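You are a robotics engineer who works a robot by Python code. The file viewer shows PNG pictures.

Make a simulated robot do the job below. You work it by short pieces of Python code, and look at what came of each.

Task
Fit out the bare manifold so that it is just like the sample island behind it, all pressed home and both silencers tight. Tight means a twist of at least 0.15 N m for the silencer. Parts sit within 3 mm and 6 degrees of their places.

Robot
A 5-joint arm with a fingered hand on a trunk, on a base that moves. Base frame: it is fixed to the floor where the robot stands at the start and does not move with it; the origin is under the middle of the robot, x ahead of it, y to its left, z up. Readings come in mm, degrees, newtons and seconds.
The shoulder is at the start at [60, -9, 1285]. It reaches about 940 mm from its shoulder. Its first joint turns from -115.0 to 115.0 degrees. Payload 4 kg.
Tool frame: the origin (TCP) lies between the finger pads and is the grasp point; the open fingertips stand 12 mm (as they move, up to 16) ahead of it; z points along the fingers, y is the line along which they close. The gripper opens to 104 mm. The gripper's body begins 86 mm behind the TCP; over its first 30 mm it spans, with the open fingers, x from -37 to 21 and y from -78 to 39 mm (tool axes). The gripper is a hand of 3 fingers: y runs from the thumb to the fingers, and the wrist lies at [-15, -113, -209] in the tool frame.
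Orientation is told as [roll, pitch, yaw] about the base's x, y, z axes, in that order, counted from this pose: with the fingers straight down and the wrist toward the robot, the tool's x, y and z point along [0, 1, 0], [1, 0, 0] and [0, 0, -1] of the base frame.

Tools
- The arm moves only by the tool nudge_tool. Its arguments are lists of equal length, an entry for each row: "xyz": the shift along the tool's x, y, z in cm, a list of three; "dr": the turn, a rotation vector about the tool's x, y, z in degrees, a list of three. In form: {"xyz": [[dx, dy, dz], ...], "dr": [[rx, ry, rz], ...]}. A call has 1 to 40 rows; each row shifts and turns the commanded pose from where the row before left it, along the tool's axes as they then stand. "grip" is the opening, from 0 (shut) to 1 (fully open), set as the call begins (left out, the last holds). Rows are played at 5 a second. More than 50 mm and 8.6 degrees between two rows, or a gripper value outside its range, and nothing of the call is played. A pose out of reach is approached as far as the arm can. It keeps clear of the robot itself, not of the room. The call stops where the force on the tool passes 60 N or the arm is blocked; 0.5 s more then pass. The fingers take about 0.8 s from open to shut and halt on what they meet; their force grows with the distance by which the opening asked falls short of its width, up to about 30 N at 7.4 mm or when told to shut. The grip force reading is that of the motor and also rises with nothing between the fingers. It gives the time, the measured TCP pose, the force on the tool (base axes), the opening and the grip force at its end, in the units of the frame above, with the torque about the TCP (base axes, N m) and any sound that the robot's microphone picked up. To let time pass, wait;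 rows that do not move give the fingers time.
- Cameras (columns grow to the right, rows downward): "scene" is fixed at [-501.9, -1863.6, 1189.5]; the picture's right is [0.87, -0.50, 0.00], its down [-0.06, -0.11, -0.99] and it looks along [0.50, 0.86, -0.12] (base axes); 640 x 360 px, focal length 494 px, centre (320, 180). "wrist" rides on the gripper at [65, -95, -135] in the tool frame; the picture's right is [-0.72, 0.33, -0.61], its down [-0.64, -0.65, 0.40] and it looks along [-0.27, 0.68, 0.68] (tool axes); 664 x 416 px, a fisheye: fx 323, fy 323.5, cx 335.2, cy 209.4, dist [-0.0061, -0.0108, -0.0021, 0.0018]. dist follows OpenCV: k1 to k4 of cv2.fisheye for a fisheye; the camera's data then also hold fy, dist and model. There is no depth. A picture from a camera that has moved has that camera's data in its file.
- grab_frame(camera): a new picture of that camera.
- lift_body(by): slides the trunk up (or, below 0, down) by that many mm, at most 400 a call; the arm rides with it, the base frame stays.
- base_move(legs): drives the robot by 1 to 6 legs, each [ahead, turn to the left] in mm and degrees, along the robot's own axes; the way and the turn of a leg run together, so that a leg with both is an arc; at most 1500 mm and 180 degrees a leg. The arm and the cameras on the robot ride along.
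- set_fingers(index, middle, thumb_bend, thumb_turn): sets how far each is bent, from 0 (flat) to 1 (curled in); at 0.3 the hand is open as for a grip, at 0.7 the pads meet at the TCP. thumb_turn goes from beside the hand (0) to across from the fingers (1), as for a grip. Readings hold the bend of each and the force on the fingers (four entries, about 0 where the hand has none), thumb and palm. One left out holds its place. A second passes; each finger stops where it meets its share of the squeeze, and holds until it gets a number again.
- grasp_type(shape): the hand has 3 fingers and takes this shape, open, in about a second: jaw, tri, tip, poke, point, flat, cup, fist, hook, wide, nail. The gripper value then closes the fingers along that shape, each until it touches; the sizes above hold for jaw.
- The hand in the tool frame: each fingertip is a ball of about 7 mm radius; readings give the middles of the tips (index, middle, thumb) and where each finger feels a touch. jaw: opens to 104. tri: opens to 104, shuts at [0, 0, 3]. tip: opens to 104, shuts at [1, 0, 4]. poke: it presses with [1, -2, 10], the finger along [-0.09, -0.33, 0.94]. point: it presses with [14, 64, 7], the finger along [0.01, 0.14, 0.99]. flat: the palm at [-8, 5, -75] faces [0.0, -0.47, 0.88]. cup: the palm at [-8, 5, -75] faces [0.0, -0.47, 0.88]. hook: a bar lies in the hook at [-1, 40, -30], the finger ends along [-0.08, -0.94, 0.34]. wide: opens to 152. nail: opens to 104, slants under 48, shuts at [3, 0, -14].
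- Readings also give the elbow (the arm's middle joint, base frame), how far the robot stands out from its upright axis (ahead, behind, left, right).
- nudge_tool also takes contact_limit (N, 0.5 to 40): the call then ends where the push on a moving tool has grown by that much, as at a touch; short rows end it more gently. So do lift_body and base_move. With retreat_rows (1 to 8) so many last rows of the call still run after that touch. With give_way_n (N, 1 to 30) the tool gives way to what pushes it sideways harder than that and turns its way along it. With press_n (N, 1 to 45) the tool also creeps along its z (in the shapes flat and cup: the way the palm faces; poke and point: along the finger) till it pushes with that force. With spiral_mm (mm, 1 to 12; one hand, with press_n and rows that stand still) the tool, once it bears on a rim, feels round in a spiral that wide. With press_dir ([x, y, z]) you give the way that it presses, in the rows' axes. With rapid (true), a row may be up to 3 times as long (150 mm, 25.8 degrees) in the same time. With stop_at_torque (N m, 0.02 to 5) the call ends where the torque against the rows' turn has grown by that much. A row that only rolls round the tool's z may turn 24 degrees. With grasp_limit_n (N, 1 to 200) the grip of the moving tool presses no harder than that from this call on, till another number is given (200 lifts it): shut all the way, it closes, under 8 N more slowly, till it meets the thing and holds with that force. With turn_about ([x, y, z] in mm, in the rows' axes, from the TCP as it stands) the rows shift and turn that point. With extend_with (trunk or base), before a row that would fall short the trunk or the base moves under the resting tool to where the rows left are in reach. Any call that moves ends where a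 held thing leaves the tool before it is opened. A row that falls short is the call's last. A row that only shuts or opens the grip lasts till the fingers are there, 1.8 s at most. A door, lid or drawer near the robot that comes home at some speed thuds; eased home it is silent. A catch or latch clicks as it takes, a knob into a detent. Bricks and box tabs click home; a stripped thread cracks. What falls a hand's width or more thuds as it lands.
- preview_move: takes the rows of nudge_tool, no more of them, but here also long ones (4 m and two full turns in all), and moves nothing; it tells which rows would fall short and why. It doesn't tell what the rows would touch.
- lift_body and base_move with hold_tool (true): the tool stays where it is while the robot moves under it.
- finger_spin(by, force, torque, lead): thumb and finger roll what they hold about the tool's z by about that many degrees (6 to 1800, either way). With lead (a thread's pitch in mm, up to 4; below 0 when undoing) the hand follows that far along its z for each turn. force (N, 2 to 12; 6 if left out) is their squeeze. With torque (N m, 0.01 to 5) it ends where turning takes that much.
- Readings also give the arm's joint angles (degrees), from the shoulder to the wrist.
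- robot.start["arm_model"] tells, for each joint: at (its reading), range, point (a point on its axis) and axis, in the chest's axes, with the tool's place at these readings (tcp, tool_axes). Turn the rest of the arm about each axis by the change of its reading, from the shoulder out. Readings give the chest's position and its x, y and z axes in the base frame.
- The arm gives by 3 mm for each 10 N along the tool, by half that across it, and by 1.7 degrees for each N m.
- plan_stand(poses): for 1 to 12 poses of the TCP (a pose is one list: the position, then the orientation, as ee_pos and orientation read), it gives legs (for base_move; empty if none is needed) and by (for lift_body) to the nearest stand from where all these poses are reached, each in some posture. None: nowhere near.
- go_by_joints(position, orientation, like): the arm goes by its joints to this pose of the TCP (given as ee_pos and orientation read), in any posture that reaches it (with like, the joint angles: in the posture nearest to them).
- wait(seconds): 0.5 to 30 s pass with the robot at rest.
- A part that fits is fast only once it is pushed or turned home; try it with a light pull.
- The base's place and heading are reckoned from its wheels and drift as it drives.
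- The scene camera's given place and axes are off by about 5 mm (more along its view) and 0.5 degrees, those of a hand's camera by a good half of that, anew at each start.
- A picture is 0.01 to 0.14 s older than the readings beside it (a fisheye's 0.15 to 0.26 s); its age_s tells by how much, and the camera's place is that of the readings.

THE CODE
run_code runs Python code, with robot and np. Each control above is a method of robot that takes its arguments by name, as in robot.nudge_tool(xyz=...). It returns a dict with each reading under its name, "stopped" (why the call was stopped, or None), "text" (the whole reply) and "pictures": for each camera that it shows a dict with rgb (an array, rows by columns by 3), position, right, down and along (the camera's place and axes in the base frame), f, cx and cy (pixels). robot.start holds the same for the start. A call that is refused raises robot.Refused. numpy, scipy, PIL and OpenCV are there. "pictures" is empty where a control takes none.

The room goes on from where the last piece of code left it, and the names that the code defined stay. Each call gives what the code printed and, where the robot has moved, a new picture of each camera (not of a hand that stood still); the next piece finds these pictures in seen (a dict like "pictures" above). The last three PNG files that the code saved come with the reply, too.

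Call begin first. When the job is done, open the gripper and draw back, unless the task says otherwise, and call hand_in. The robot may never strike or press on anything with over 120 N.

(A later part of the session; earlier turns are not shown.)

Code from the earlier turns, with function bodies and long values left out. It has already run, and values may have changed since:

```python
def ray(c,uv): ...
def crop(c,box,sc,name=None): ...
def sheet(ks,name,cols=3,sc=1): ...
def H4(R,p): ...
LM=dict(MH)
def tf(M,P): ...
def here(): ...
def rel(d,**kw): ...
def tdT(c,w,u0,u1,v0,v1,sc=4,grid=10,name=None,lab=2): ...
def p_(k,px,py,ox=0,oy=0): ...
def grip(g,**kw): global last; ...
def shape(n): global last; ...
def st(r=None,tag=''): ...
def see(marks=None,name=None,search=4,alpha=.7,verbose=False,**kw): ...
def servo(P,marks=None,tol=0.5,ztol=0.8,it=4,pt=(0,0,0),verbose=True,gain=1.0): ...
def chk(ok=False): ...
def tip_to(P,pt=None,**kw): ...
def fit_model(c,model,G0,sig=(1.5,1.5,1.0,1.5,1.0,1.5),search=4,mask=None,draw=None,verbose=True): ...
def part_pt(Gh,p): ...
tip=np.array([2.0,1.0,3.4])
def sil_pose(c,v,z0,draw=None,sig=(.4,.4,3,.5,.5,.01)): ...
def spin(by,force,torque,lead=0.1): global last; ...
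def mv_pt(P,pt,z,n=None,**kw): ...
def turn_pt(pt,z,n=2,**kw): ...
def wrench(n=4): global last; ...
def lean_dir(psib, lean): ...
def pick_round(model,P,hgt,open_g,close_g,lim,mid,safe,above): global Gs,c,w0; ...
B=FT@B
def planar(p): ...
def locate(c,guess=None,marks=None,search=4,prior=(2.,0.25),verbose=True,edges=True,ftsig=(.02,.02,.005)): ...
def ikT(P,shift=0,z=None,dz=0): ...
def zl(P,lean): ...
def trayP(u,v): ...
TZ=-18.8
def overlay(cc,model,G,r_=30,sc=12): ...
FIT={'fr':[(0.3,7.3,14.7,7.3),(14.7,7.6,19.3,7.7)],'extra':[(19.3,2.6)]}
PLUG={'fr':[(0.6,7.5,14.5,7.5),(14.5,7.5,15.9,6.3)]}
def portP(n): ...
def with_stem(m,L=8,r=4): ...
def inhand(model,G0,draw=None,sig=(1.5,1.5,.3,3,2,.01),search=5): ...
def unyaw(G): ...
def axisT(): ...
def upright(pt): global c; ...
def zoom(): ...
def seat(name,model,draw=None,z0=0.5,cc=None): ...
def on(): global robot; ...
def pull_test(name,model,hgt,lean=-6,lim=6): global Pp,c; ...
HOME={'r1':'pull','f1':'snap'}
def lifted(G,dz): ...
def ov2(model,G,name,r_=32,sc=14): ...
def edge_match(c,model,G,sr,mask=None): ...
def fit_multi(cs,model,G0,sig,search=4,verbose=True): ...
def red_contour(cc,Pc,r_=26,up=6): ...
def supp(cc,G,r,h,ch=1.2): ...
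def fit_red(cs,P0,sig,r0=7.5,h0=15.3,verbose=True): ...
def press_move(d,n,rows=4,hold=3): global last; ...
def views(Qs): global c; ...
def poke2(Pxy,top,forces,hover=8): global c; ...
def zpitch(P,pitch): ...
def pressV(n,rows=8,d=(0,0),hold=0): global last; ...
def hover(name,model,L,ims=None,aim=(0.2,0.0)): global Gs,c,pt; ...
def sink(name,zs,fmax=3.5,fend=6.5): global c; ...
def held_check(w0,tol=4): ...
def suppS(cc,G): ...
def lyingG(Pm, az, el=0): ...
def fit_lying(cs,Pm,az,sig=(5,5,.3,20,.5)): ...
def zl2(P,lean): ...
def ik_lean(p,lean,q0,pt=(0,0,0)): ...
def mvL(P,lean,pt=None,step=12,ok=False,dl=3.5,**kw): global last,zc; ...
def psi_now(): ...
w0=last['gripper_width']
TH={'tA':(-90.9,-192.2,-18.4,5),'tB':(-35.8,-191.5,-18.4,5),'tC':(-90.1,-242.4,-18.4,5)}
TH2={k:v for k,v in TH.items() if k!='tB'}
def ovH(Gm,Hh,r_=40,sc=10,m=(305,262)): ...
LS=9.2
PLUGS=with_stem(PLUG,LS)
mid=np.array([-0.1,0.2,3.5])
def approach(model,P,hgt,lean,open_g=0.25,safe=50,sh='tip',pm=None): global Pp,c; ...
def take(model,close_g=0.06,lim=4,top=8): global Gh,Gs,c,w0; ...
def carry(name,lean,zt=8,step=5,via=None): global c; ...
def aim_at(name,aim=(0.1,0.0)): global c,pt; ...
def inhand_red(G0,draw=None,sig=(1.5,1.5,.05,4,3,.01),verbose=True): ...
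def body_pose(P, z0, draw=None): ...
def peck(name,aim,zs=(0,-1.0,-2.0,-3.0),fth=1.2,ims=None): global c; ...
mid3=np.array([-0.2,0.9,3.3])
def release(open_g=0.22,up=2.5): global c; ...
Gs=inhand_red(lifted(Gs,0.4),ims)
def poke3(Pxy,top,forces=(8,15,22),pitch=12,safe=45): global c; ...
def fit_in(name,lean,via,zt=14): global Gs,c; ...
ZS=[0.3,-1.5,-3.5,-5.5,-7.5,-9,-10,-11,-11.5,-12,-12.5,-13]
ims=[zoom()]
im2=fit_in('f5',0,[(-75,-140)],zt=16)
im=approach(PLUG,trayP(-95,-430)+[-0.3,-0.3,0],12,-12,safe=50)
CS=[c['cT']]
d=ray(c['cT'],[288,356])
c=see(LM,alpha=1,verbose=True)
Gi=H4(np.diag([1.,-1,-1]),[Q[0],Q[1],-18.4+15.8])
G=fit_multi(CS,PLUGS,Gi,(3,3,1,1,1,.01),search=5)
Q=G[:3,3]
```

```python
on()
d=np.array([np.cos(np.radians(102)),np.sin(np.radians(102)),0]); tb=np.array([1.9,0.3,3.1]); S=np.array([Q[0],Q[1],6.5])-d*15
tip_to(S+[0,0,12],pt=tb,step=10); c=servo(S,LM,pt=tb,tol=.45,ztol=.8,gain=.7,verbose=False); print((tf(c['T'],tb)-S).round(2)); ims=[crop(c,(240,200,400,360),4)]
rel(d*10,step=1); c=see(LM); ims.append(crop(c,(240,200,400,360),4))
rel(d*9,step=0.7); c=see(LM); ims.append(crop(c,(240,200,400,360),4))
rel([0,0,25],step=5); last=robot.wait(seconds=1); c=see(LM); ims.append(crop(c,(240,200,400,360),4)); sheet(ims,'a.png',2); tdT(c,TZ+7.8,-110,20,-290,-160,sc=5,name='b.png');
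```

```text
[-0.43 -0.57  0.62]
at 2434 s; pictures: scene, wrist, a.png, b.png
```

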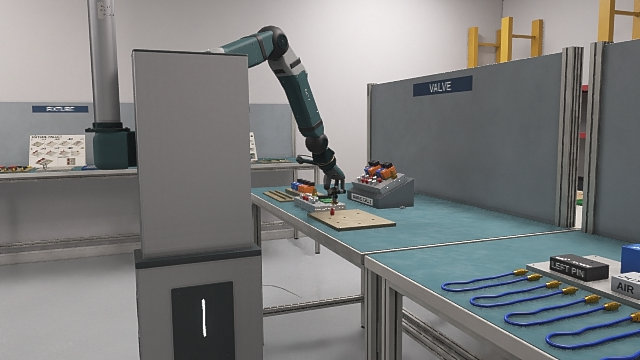

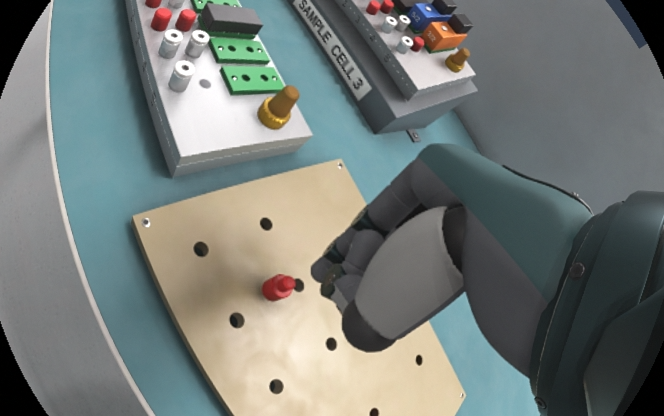

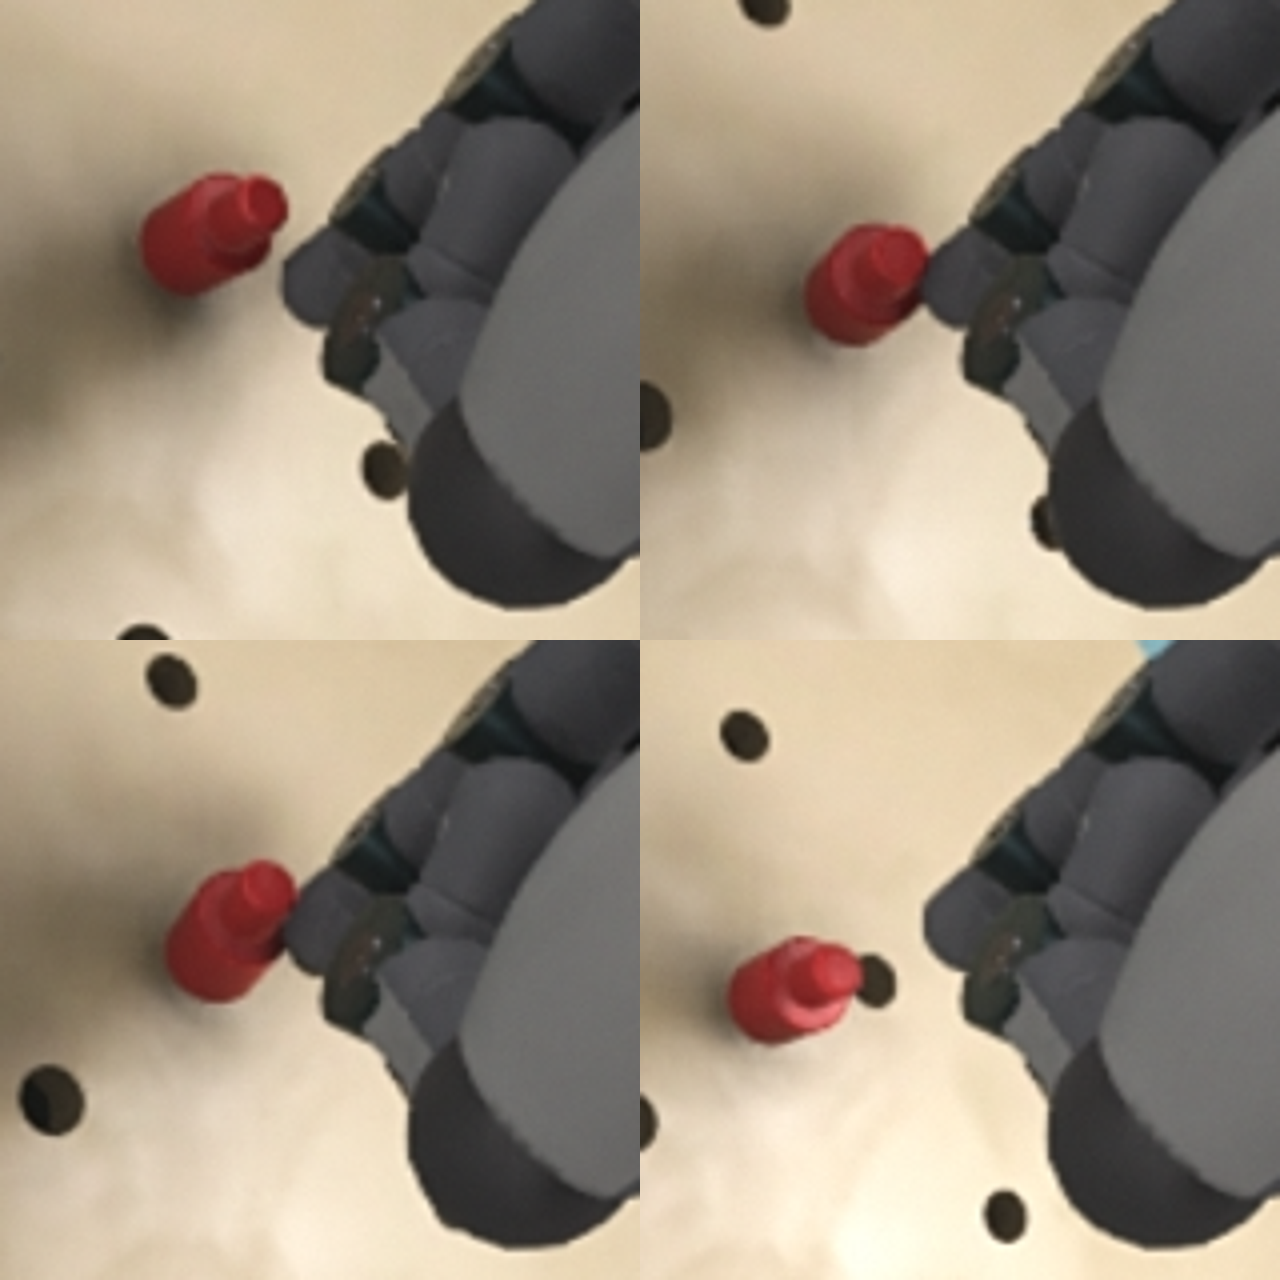

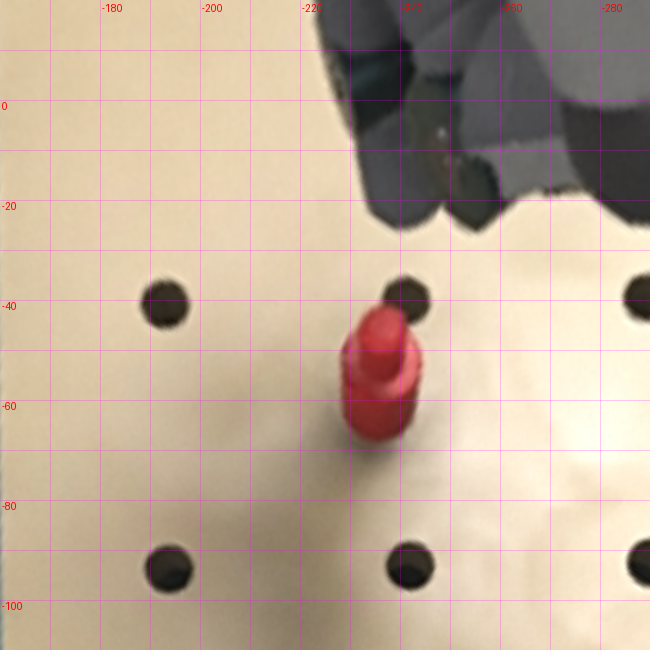

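```python
on()
import inspect
print(st())
names=['approach','take','carry','mvL','fit_lying','lyingG','aim_at','release','seat','poke3','views','fit_multi','inhand_red','lifted','rel','mv','grip','shape','rail','tip_to','turn_pt','mv_pt','upright']
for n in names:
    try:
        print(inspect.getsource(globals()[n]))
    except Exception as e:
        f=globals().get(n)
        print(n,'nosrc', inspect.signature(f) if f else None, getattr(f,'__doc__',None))
```

```text
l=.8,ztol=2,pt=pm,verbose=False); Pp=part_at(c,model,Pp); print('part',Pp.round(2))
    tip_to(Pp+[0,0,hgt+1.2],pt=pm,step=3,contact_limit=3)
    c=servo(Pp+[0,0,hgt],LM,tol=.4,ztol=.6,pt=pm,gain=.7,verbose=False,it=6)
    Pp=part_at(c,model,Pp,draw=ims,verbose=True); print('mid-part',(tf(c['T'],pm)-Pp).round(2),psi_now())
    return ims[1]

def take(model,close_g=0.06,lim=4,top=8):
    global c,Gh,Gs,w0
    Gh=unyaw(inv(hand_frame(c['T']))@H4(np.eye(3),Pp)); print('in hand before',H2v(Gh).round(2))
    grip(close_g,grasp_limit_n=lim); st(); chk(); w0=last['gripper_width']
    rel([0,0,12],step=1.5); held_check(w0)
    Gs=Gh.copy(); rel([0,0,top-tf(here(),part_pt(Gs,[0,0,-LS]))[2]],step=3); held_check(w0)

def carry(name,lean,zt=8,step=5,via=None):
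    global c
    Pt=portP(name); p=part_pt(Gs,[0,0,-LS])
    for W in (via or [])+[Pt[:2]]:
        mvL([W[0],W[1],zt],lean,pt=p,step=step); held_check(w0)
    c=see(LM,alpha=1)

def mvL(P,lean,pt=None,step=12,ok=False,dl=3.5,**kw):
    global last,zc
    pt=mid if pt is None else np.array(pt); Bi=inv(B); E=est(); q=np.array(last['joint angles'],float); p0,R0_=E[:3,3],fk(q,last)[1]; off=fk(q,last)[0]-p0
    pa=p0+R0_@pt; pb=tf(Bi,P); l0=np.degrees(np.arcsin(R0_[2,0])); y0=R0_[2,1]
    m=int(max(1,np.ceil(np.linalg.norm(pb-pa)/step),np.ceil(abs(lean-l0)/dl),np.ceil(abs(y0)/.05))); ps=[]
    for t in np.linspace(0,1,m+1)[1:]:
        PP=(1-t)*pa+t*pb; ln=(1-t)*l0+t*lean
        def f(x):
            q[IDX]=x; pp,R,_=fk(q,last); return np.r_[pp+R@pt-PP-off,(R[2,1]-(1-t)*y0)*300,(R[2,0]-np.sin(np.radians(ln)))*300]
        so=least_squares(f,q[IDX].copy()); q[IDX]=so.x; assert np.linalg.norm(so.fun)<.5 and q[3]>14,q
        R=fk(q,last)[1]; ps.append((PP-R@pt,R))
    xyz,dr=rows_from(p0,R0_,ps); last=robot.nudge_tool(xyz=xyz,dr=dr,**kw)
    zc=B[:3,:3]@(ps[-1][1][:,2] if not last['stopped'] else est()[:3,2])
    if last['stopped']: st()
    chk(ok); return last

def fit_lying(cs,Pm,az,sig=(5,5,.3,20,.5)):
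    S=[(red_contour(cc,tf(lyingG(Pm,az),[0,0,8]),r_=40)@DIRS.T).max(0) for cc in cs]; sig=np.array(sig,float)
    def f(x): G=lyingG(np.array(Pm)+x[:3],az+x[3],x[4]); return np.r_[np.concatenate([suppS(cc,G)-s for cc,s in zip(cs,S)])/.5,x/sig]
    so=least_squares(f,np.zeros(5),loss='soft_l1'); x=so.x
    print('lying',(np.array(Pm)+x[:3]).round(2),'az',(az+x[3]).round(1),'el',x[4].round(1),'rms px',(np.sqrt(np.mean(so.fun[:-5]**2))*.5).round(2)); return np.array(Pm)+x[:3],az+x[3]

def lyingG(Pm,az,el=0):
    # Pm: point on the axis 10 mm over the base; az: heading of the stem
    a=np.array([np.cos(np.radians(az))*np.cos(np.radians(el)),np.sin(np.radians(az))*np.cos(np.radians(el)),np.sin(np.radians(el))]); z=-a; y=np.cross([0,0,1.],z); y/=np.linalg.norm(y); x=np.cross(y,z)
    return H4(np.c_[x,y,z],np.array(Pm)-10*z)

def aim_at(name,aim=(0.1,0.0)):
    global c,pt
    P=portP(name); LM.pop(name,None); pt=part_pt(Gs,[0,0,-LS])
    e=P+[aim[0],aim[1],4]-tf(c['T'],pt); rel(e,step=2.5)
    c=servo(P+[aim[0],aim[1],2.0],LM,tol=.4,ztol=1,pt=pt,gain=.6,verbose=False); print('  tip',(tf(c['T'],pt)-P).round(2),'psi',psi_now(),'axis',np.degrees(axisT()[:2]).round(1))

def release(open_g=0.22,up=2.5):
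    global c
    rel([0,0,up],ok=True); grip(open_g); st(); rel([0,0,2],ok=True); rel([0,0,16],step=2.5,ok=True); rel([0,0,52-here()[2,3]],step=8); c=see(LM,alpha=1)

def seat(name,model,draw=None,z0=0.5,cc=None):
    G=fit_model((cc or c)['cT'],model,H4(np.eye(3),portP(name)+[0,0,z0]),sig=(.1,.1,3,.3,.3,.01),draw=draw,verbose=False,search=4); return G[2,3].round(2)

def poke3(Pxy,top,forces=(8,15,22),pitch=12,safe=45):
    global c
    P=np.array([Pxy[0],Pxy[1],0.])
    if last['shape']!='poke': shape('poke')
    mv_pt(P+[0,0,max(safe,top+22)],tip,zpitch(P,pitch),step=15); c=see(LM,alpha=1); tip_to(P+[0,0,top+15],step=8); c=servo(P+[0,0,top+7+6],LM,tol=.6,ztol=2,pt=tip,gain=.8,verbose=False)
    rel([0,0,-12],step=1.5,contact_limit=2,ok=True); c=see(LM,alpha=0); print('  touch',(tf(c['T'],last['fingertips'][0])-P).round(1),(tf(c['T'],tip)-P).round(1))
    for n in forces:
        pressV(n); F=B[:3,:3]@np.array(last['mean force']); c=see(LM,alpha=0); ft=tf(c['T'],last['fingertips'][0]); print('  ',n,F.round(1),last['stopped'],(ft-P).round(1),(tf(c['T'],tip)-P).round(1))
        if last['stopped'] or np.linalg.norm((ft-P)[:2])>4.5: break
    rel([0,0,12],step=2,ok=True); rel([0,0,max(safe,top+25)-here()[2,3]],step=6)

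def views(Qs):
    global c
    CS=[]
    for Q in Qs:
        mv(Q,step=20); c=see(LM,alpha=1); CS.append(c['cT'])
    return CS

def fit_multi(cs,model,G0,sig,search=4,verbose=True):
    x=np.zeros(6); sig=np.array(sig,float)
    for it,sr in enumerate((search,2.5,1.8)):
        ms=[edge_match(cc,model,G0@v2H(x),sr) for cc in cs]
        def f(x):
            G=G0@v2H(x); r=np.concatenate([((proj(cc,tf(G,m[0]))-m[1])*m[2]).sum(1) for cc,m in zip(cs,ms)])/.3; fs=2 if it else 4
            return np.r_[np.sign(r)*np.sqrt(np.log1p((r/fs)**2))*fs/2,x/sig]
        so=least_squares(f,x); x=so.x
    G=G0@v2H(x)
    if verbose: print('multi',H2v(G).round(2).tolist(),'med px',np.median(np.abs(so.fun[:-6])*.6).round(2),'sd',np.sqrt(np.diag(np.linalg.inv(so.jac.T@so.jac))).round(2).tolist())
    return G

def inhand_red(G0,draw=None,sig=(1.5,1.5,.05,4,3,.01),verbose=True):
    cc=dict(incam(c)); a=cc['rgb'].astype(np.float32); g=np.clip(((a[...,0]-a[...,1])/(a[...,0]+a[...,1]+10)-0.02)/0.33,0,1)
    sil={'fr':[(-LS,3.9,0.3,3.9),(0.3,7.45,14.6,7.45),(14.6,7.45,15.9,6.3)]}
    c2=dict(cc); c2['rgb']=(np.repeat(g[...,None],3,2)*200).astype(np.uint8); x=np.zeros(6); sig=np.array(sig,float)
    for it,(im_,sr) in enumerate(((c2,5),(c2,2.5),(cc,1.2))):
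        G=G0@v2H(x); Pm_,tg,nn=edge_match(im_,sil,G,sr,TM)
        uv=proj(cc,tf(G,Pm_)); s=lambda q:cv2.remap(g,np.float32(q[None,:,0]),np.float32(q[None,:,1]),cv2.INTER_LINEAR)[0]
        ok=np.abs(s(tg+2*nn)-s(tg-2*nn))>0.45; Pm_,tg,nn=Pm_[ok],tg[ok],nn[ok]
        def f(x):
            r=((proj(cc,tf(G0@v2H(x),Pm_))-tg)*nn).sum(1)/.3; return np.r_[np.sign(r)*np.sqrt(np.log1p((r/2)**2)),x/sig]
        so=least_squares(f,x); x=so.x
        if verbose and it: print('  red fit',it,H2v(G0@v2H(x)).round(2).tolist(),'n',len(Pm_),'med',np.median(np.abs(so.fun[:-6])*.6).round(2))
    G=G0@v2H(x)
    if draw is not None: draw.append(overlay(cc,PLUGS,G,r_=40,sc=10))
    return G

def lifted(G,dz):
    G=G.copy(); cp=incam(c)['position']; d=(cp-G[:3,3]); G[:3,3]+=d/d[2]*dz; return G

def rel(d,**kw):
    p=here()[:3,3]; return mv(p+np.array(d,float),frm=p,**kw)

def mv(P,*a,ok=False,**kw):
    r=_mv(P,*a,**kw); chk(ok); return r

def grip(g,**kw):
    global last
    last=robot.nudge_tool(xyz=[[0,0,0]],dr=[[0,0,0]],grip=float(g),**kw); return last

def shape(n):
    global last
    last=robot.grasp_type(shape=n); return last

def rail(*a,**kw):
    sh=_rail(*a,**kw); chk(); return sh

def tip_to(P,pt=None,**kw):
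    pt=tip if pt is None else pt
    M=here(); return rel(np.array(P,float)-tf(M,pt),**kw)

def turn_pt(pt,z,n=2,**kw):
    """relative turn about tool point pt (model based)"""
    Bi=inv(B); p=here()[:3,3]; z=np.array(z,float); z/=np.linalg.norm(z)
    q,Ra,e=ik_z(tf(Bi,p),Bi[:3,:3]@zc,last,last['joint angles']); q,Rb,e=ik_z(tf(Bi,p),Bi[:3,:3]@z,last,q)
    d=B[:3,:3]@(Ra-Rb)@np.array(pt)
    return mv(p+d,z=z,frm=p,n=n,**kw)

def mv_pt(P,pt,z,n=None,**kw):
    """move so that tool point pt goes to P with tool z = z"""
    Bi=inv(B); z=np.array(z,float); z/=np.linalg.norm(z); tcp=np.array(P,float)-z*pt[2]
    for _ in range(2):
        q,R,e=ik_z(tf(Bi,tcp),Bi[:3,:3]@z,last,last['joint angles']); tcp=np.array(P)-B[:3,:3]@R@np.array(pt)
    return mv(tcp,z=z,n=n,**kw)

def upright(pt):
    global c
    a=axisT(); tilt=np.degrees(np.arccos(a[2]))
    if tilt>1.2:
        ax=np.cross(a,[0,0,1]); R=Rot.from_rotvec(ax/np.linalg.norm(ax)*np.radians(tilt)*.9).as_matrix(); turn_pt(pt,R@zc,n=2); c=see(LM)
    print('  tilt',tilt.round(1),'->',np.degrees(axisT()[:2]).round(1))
at 2434 s; pictures: none, as the robot has not moved
```

```python
on(); st()
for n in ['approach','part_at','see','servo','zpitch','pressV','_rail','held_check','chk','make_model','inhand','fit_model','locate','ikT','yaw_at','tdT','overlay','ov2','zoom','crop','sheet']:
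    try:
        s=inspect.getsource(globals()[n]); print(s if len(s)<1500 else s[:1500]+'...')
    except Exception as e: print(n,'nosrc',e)
```

```text
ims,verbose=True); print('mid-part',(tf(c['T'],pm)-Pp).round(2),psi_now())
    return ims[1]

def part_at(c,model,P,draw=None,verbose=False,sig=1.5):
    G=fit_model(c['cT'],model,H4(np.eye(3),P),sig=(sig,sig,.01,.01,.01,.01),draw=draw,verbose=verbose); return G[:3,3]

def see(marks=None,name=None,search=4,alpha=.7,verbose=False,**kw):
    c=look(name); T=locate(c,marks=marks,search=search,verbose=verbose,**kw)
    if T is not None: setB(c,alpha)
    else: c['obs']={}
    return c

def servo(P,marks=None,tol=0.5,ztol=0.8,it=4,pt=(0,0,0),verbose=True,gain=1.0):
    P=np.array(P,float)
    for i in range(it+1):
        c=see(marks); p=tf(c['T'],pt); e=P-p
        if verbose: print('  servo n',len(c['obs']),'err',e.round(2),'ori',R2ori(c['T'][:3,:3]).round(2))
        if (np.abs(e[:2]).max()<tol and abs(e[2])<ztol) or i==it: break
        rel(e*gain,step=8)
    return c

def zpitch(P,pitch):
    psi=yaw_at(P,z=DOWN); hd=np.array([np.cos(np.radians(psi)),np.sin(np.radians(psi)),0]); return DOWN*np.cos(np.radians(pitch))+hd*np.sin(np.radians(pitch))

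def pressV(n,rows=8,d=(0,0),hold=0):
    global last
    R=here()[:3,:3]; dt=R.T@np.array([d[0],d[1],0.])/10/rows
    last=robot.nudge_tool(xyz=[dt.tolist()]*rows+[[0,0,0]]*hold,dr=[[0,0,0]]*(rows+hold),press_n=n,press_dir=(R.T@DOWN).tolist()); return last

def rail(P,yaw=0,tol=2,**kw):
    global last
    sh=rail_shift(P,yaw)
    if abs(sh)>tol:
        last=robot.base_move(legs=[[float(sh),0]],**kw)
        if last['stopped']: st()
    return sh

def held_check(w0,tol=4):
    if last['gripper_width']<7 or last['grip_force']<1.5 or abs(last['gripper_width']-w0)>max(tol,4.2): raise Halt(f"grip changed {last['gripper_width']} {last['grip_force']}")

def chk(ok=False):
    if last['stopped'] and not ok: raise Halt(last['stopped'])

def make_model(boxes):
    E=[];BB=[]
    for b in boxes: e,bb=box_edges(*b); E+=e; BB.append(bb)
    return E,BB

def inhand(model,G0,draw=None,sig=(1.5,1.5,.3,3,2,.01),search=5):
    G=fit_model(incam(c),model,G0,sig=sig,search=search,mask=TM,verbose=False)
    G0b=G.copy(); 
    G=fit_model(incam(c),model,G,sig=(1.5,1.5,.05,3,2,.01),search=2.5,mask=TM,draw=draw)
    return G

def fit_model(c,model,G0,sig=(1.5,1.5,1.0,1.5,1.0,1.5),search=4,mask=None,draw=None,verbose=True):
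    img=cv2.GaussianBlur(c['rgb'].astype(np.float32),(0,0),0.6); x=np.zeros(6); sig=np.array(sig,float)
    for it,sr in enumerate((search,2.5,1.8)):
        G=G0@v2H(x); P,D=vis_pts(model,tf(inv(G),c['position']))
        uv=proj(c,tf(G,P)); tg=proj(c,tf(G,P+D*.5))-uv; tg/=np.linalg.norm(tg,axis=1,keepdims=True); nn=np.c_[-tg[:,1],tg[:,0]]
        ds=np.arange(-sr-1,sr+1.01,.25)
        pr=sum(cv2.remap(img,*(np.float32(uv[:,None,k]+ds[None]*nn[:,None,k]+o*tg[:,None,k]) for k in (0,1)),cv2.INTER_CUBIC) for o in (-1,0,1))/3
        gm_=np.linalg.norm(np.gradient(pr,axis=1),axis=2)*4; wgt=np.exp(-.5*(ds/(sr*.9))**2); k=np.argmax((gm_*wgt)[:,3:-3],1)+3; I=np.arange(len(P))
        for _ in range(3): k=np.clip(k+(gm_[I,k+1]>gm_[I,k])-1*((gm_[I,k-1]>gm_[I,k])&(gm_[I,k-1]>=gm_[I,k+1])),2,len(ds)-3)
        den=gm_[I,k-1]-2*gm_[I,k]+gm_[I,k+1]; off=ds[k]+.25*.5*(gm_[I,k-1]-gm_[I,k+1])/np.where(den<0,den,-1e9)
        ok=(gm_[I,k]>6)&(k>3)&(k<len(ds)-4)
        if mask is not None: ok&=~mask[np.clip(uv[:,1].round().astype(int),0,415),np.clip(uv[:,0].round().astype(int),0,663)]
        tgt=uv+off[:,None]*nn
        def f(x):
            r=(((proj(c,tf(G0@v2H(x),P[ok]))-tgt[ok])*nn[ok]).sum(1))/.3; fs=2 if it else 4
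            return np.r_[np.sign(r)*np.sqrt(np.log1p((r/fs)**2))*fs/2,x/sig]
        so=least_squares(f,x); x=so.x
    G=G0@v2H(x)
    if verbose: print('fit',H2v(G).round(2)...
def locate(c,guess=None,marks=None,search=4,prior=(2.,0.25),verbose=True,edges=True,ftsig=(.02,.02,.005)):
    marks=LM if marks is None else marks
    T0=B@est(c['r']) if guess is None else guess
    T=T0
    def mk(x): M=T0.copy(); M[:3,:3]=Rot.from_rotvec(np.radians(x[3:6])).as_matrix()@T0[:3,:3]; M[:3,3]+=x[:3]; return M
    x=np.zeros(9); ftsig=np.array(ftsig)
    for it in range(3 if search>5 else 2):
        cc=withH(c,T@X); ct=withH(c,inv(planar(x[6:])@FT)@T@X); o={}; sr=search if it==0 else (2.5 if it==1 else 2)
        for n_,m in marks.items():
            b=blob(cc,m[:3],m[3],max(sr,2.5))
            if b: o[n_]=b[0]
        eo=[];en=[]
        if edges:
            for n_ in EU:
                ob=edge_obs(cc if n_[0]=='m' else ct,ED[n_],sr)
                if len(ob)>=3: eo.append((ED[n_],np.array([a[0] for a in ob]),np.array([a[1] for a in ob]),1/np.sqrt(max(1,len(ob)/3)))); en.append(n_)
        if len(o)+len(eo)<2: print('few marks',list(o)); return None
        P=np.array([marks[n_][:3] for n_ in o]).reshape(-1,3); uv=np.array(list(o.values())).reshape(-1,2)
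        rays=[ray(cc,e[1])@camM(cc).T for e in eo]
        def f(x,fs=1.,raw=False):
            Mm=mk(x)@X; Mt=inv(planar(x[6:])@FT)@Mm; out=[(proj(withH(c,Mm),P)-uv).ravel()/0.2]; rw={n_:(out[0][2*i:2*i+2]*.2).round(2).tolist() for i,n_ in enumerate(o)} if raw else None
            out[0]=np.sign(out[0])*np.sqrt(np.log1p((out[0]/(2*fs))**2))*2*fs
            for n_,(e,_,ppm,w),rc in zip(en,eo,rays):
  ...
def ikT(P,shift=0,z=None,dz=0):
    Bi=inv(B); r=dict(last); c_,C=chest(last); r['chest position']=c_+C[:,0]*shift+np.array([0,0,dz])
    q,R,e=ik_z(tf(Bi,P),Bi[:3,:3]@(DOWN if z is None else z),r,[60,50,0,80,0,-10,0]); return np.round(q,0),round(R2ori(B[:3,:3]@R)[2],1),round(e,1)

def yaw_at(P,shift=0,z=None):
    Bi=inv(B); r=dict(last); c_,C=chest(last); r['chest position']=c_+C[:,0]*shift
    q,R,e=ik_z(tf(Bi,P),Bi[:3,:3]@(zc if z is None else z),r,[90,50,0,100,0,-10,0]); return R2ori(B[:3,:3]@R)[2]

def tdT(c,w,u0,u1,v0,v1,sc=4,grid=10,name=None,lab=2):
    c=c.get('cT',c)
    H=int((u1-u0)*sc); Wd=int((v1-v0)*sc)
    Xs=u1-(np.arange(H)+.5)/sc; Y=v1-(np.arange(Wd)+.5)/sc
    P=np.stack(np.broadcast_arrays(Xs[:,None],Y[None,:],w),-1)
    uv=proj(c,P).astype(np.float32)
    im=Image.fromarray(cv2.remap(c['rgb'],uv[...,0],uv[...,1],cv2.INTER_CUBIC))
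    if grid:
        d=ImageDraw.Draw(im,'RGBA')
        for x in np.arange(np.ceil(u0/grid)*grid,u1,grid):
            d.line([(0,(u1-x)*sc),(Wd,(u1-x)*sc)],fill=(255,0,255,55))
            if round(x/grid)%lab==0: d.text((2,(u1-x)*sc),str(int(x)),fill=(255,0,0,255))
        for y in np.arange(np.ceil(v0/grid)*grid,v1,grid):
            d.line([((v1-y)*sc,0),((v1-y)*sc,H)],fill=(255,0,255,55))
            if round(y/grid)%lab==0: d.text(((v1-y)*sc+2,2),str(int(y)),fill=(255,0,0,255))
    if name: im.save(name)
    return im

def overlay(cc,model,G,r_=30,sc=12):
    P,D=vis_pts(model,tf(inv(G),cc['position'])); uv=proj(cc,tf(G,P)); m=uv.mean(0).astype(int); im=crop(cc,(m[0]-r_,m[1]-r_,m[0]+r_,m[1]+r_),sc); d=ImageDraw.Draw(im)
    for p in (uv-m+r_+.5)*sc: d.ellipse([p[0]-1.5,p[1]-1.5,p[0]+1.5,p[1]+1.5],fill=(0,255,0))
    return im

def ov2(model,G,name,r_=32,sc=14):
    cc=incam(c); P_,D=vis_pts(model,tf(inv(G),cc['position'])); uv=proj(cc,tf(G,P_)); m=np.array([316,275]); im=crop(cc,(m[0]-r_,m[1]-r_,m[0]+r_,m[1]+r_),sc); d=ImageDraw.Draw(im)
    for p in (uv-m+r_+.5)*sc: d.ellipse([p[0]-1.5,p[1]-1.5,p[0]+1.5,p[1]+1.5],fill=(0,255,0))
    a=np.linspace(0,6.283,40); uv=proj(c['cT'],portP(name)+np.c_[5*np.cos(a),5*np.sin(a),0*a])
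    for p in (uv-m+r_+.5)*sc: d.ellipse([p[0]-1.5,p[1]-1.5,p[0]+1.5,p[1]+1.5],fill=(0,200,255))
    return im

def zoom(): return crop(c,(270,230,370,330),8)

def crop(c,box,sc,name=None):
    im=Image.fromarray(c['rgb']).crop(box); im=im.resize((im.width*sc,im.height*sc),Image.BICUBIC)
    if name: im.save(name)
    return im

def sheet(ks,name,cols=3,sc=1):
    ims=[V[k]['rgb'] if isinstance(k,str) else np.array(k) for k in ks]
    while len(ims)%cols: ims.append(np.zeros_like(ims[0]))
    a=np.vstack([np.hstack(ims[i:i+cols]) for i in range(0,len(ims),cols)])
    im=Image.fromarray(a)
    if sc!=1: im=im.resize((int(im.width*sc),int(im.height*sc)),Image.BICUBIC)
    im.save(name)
at 2434 s; pictures: none, as the robot has not moved
```

```python
on(); c=see(LM,alpha=1); print(here().round(2)); print(LM.keys()); print(mid,mid3,tip,last['shape'])
from PIL import Image
Image.fromarray(c['cT']['rgb']).resize((1328,832)).save('/tmp/w.png')
```

```text
[[  -0.49    0.87   -0.    -50.01]
 [   0.87    0.49    0.   -240.54]
 [   0.     -0.     -1.     33.98]
 [   0.      0.      0.      1.  ]]
dict_keys(['r5'])
[-0.1  0.2  3.5] [-0.2  0.9  3.3] [2.  1.  3.4] poke
at 2435 s; pictures: scene, wrist, w.png
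```

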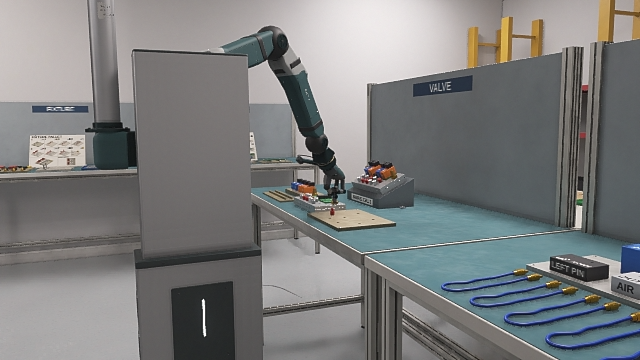

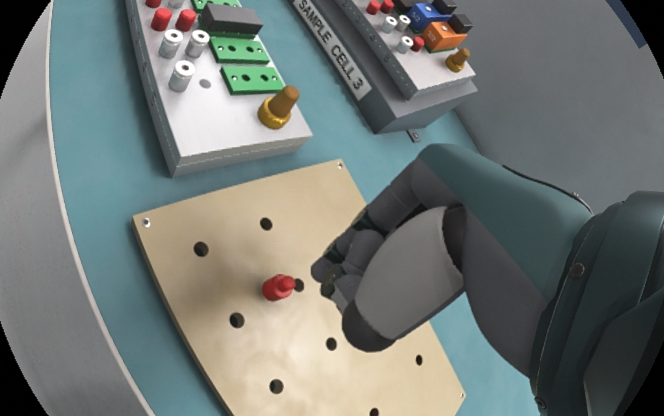

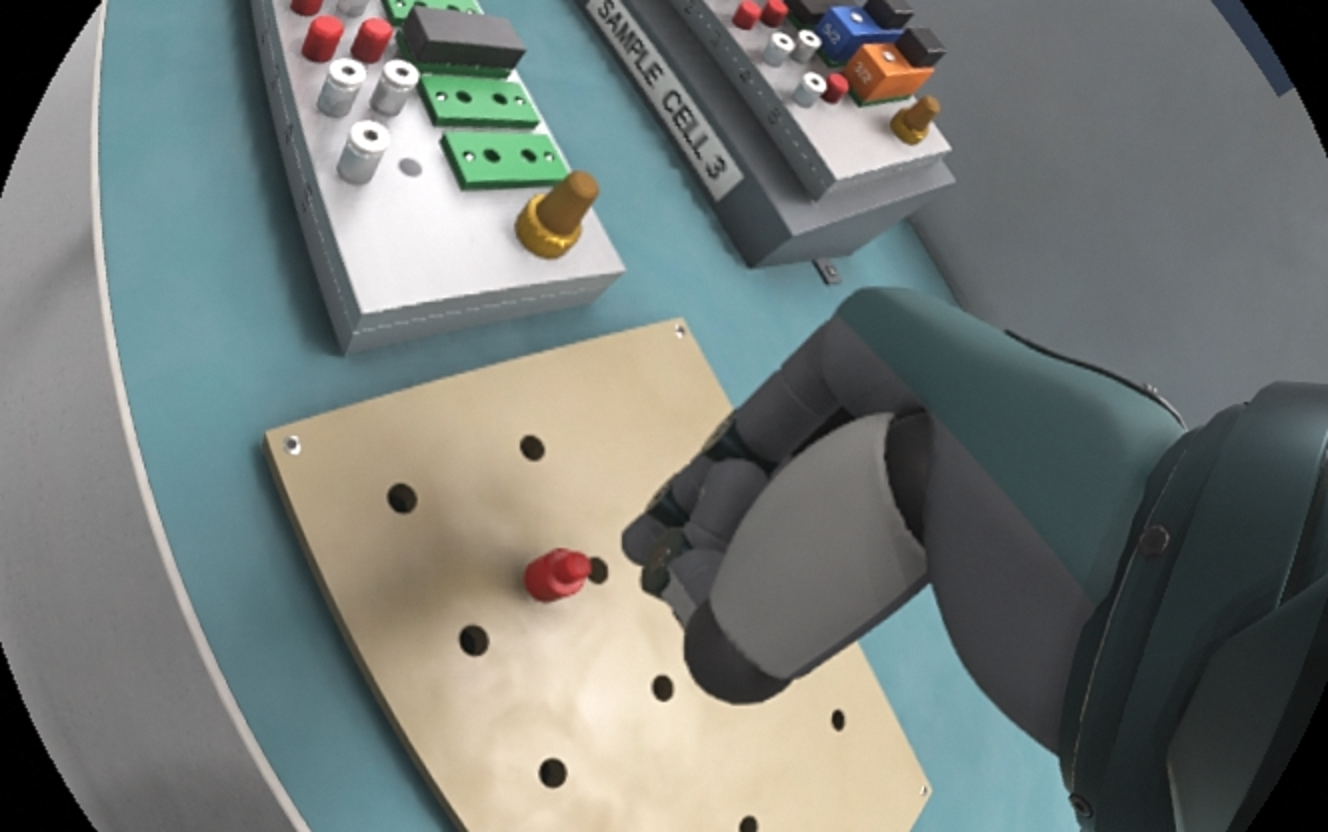

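```python
on()
rel([0,0,25],step=8); shape('tip'); grip(0.32); st()
CS=views([[-60,-250,50],[-45,-215,45],[-55,-235,32]])
Gu=fit_multi(CS,PLUGS,H4(np.diag([1.,-1,-1]),[-55,-235,-2.6]),(3,3,1,1,1,.01),search=5)
Gu=fit_multi(CS,PLUGS,Gu,(3,3,1,1,1,.01),search=3)
sheet([overlay(cc,PLUGS,Gu,r_=30,sc=9) for cc in CS],'/tmp/o.png',3)
print(Gu[:3,3], psi_now(), TH, TH2)
```

```text
 pos [ -48.5 -242.1   59.2] ori [ 0.2  0.1 29.5] F [-0.2  0.2  0.2] w 34.8 gf 0.2 ff [0.0, 0.1, 0.0, 0.0, 0.0, 0.0]  
multi [-58.24, -235.91, -0.87, -179.71, 0.0, 2.09] med px 0.27 sd [0.24, 0.05, 0.4, 0.26, 0.35, 0.01]
multi [-58.43, -235.9, -0.58, -179.6, 0.0, 2.35] med px 0.27 sd [0.24, 0.05, 0.39, 0.27, 0.35, 0.01]
[ -58.42879586 -235.89822017   -0.57550455] [30.1 -0.1 -0.1] {'tA': (-90.9, -192.2, -18.4, 5), 'tB': (-35.8, -191.5, -18.4, 5), 'tC': (-90.1, -242.4, -18.4, 5)} {'tA': (-90.9, -192.2, -18.4, 5), 'tC': (-90.1, -242.4, -18.4, 5)}
at 2443 s; pictures: scene, wrist, o.png
```

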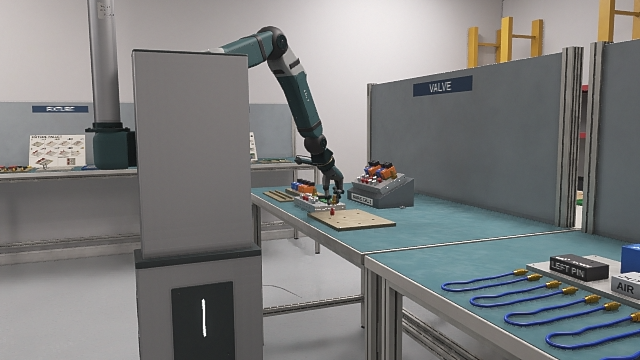

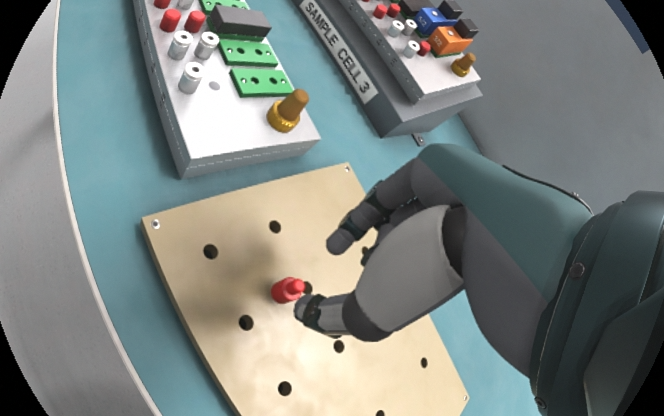

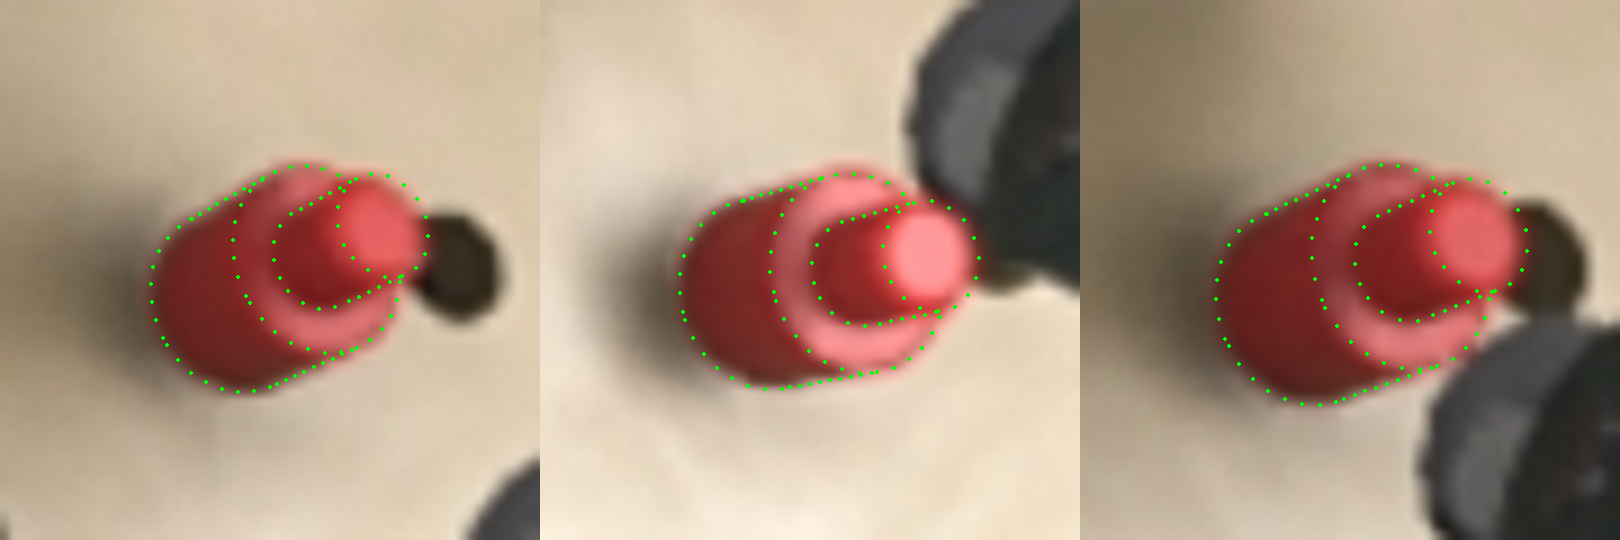

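```python
on()
G=fit_multi(CS,PLUGS,H4(np.diag([1.,-1,-1]),[-57.2,-235.7,-2.4]),(3,3,.05,.1,.1,.01),search=3)
Pq=np.array([G[0,3],G[1,3],-18.4+9.6])
mvL(Pq+[0,0,28],9,step=10); c=servo(Pq+[0,0,28],TH,tol=.6,ztol=1.5,pt=mid,verbose=False)
G=fit_model(c['cT'],PLUGS,H4(np.diag([1.,-1,-1]),[Pq[0],Pq[1],-2.4]),sig=(2,2,.05,.1,.1,.01)); Pq[:2]=G[:2,3]
tip_to(Pq+[0,0,3],pt=mid,step=3,contact_limit=2.5); c=servo(Pq+[0,0,0.6],TH,tol=.4,ztol=.6,pt=mid,gain=.7,verbose=False,it=5)
ims=[None]; G=fit_model(c['cT'],PLUGS,H4(np.diag([1.,-1,-1]),[Pq[0],Pq[1],-2.4]),sig=(2,2,.05,.1,.1,.01),draw=ims,mask=None)
print(Pq.round(2),(tf(c['T'],mid)-Pq).round(2),psi_now()); st()
sheet([crop(c,(260,220,380,340),6),overlay(c['cT'],PLUGS,G,r_=60,sc=6)],'/tmp/o.png',2)
```

```text
multi [-57.56, -235.93, -2.38, 180.0, 0.0, -0.12] med px 0.34 sd [0.06, 0.04, 0.05, 0.09, 0.1, 0.01]
fit [-57.51, -235.97, -2.39, 180.0, 0.0, -0.02] n 104 / 116 med px 0.29 sd [0.09, 0.06, 0.05, 0.1, 0.1, 0.01]
fit [-57.7, -235.83, -2.4, 179.98, -0.0, 0.02] n 103 / 116 med px 0.24 sd [0.09, 0.05, 0.05, 0.1, 0.1, 0.01]
[ -57.51 -235.97   -8.8 ] [-0.51  0.68 -0.21] [17.8  9.1  0.2]
 pos [ -58.2 -235.7   -5.4] ori [ 9.1 -0.3 17.9] F [ 0.3 -0.  -0.4] w 35.3 gf 0.1 ff [0.0, 0.0, 0.0, 0.1, 0.0, 0.0]
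at 2453 s; pictures: scene, wrist, o.png
```

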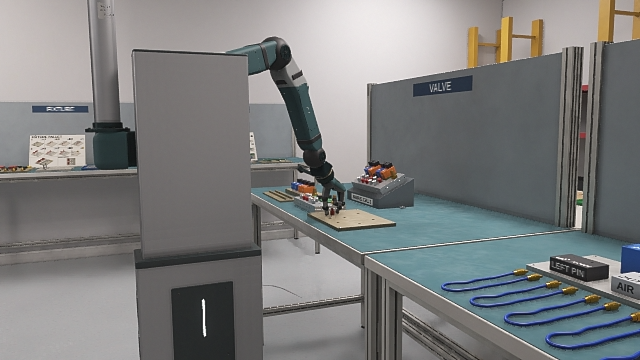

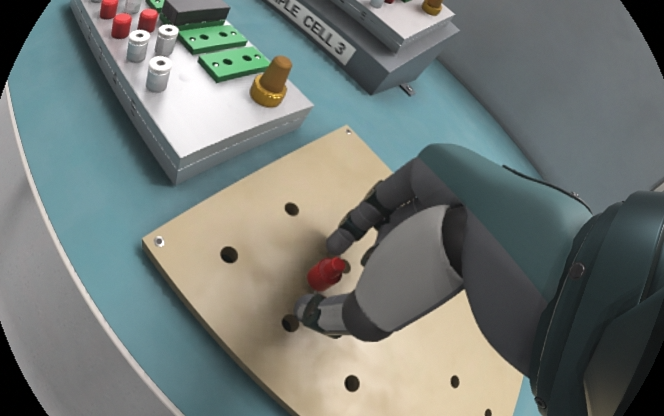

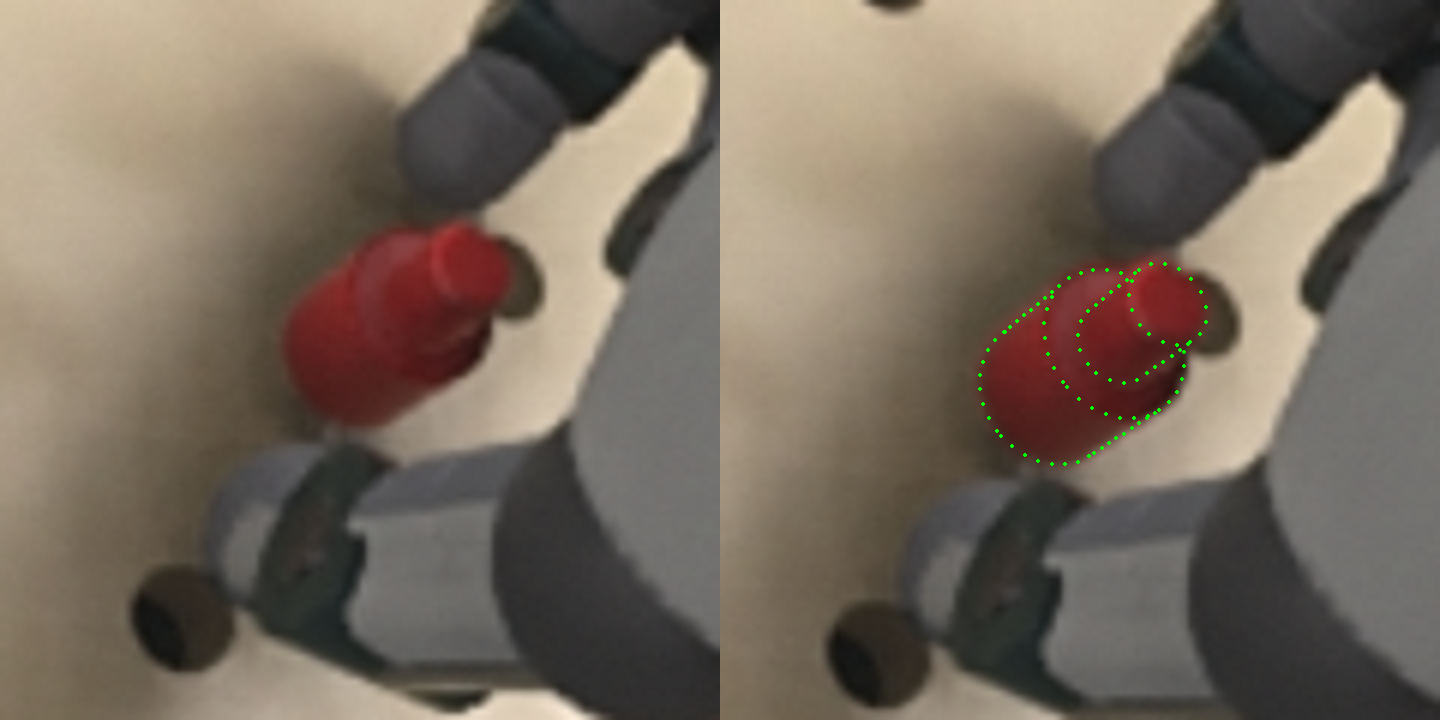

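```python
on()
Pq[:2]=G[:2,3]
c=servo(Pq+[0,0,0.2],TH,tol=.3,ztol=.6,pt=mid,gain=.7,verbose=False,it=4); print((tf(c['T'],mid)-Pq).round(2))
grip(0.06,grasp_limit_n=4); st(); chk(); w0=last['gripper_width']
rel([0,0,6],step=1.5); held_check(w0); c=see(TH,alpha=1); im0=crop(c,(260,220,380,340),5)
Pz=Pq+[0,0,7]
mvL(Pz,-20,dl=2.5); held_check(w0); c=see(TH,alpha=1); im1=crop(c,(260,220,380,340),5); print(psi_now(),(tf(c['T'],mid)-Pz).round(1))
mvL(Pz,-50,dl=2.5); held_check(w0); c=see(TH,alpha=1); im2=crop(c,(260,220,380,340),5); print(psi_now(),(tf(c['T'],mid)-Pz).round(1)); st()
sheet([im0,im1,im2],'/tmp/o.png',3)
```

```text
[-0.44 -0.44 -0.37]
 pos [ -58.3 -236.7   -5.9] ori [ 9.  -0.3 17.9] F [ 0.  -0.3  0.1] w 15.9 gf 3.7 ff [2.2, 0.0, 0.0, 0.1, 2.1, 0.0]  {'touch': [[-0.1, 8.1, 2.3], None, [0.2, -8.0, 3.0]]}
[ 56.5 -20.1  -0.5] [ 1.  -1.1  0.4]
[ 79.4 -50.4   0.3] [ 0.1 -0.4 -0.3]
 pos [ -60.3 -235.9    0. ] ori [-49.9  -0.2  79.4] F [0.3 0.2 0. ] w 16.5 gf 4.0 ff [2.4, 0.1, 0.1, 0.1, 2.4, 0.2]  {'touch': [[1.4, 8.4, 2.8], None, [0.1, -7.0, 1.3]]}
at 2467 s; pictures: scene, wrist, o.png
```

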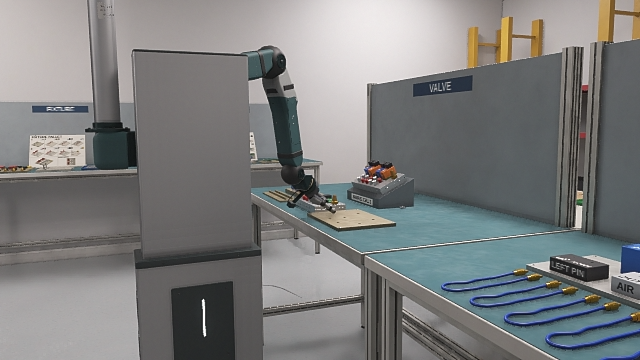

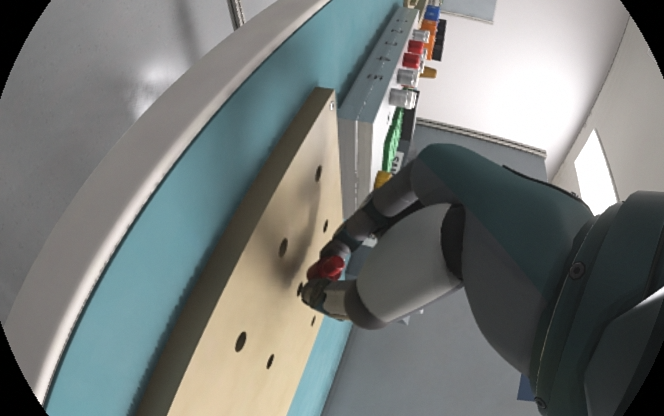

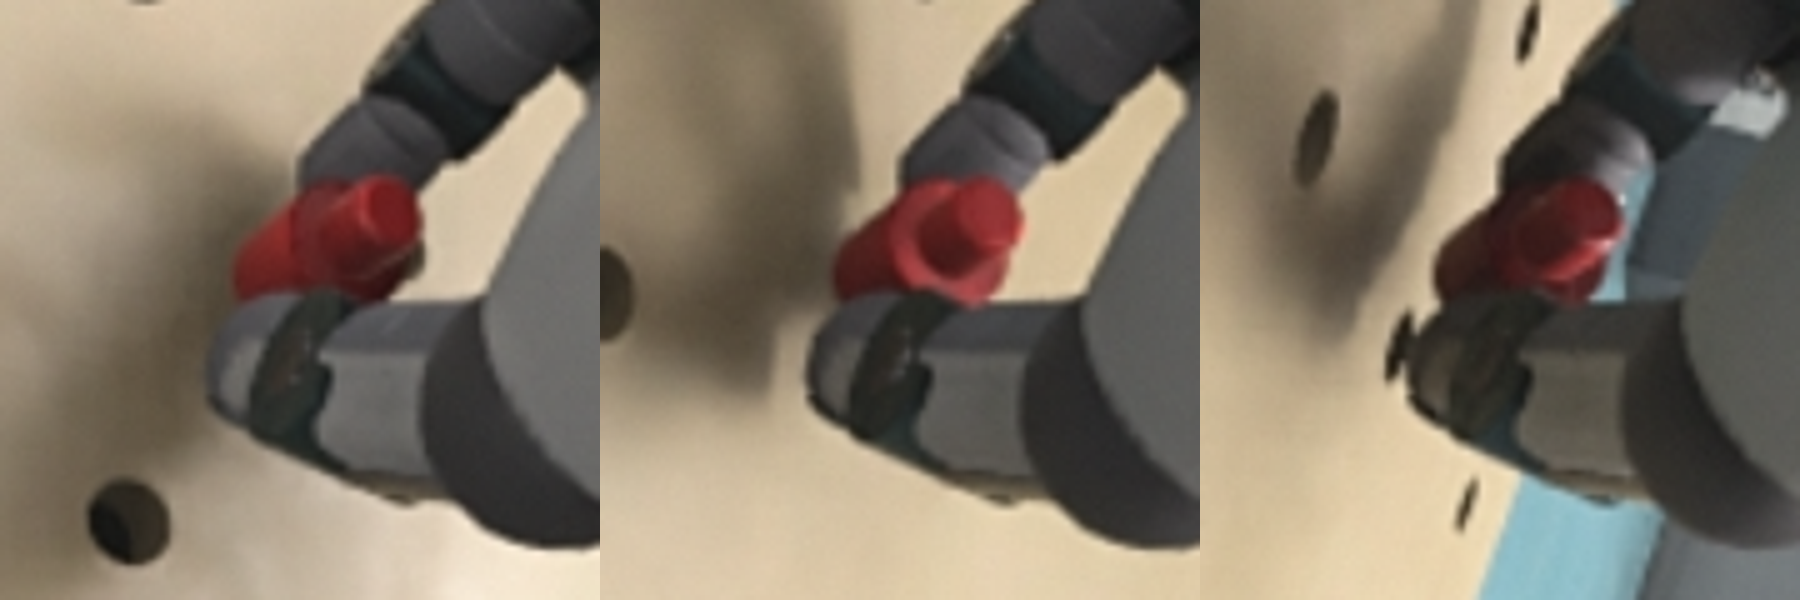

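```python
on()
for dz in (-3,-2,-1,-1,-0.7):
    rel([0,0,dz],step=1,hold=2); F=B[:3,:3]@np.array(last.get('mean force',last['force'] if 'force' in last else [0,0,0])); print(dz,(tf(here(),mid)-[Pq[0],Pq[1],-18.4]).round(1),F.round(1),last['gripper_width'])
    if F[2]>2: break
held_check(w0); c=see(TH,alpha=.7); im0=crop(c,(260,220,380,340),5); print((tf(c['T'],mid)-[Pq[0],Pq[1],-18.4]).round(1))
im0.save('/tmp/o.png')
```

```text
-3 [ 0.4 -0.3 13.7] [0.5 0.5 0.1] 16.5
-2 [ 0.4 -0.4 12.1] [-0.6  0.  -0.1] 16.9
-1 [ 0.1 -0.3 10.8] [-0.1  0.7  1.4] 16.9
-1 [-0.1 -0.6 10.1] [-0.3  0.5  2.6] 17.4
[-4.4 -4.4 11. ]
at 2471 s; pictures: scene, wrist, o.png
```

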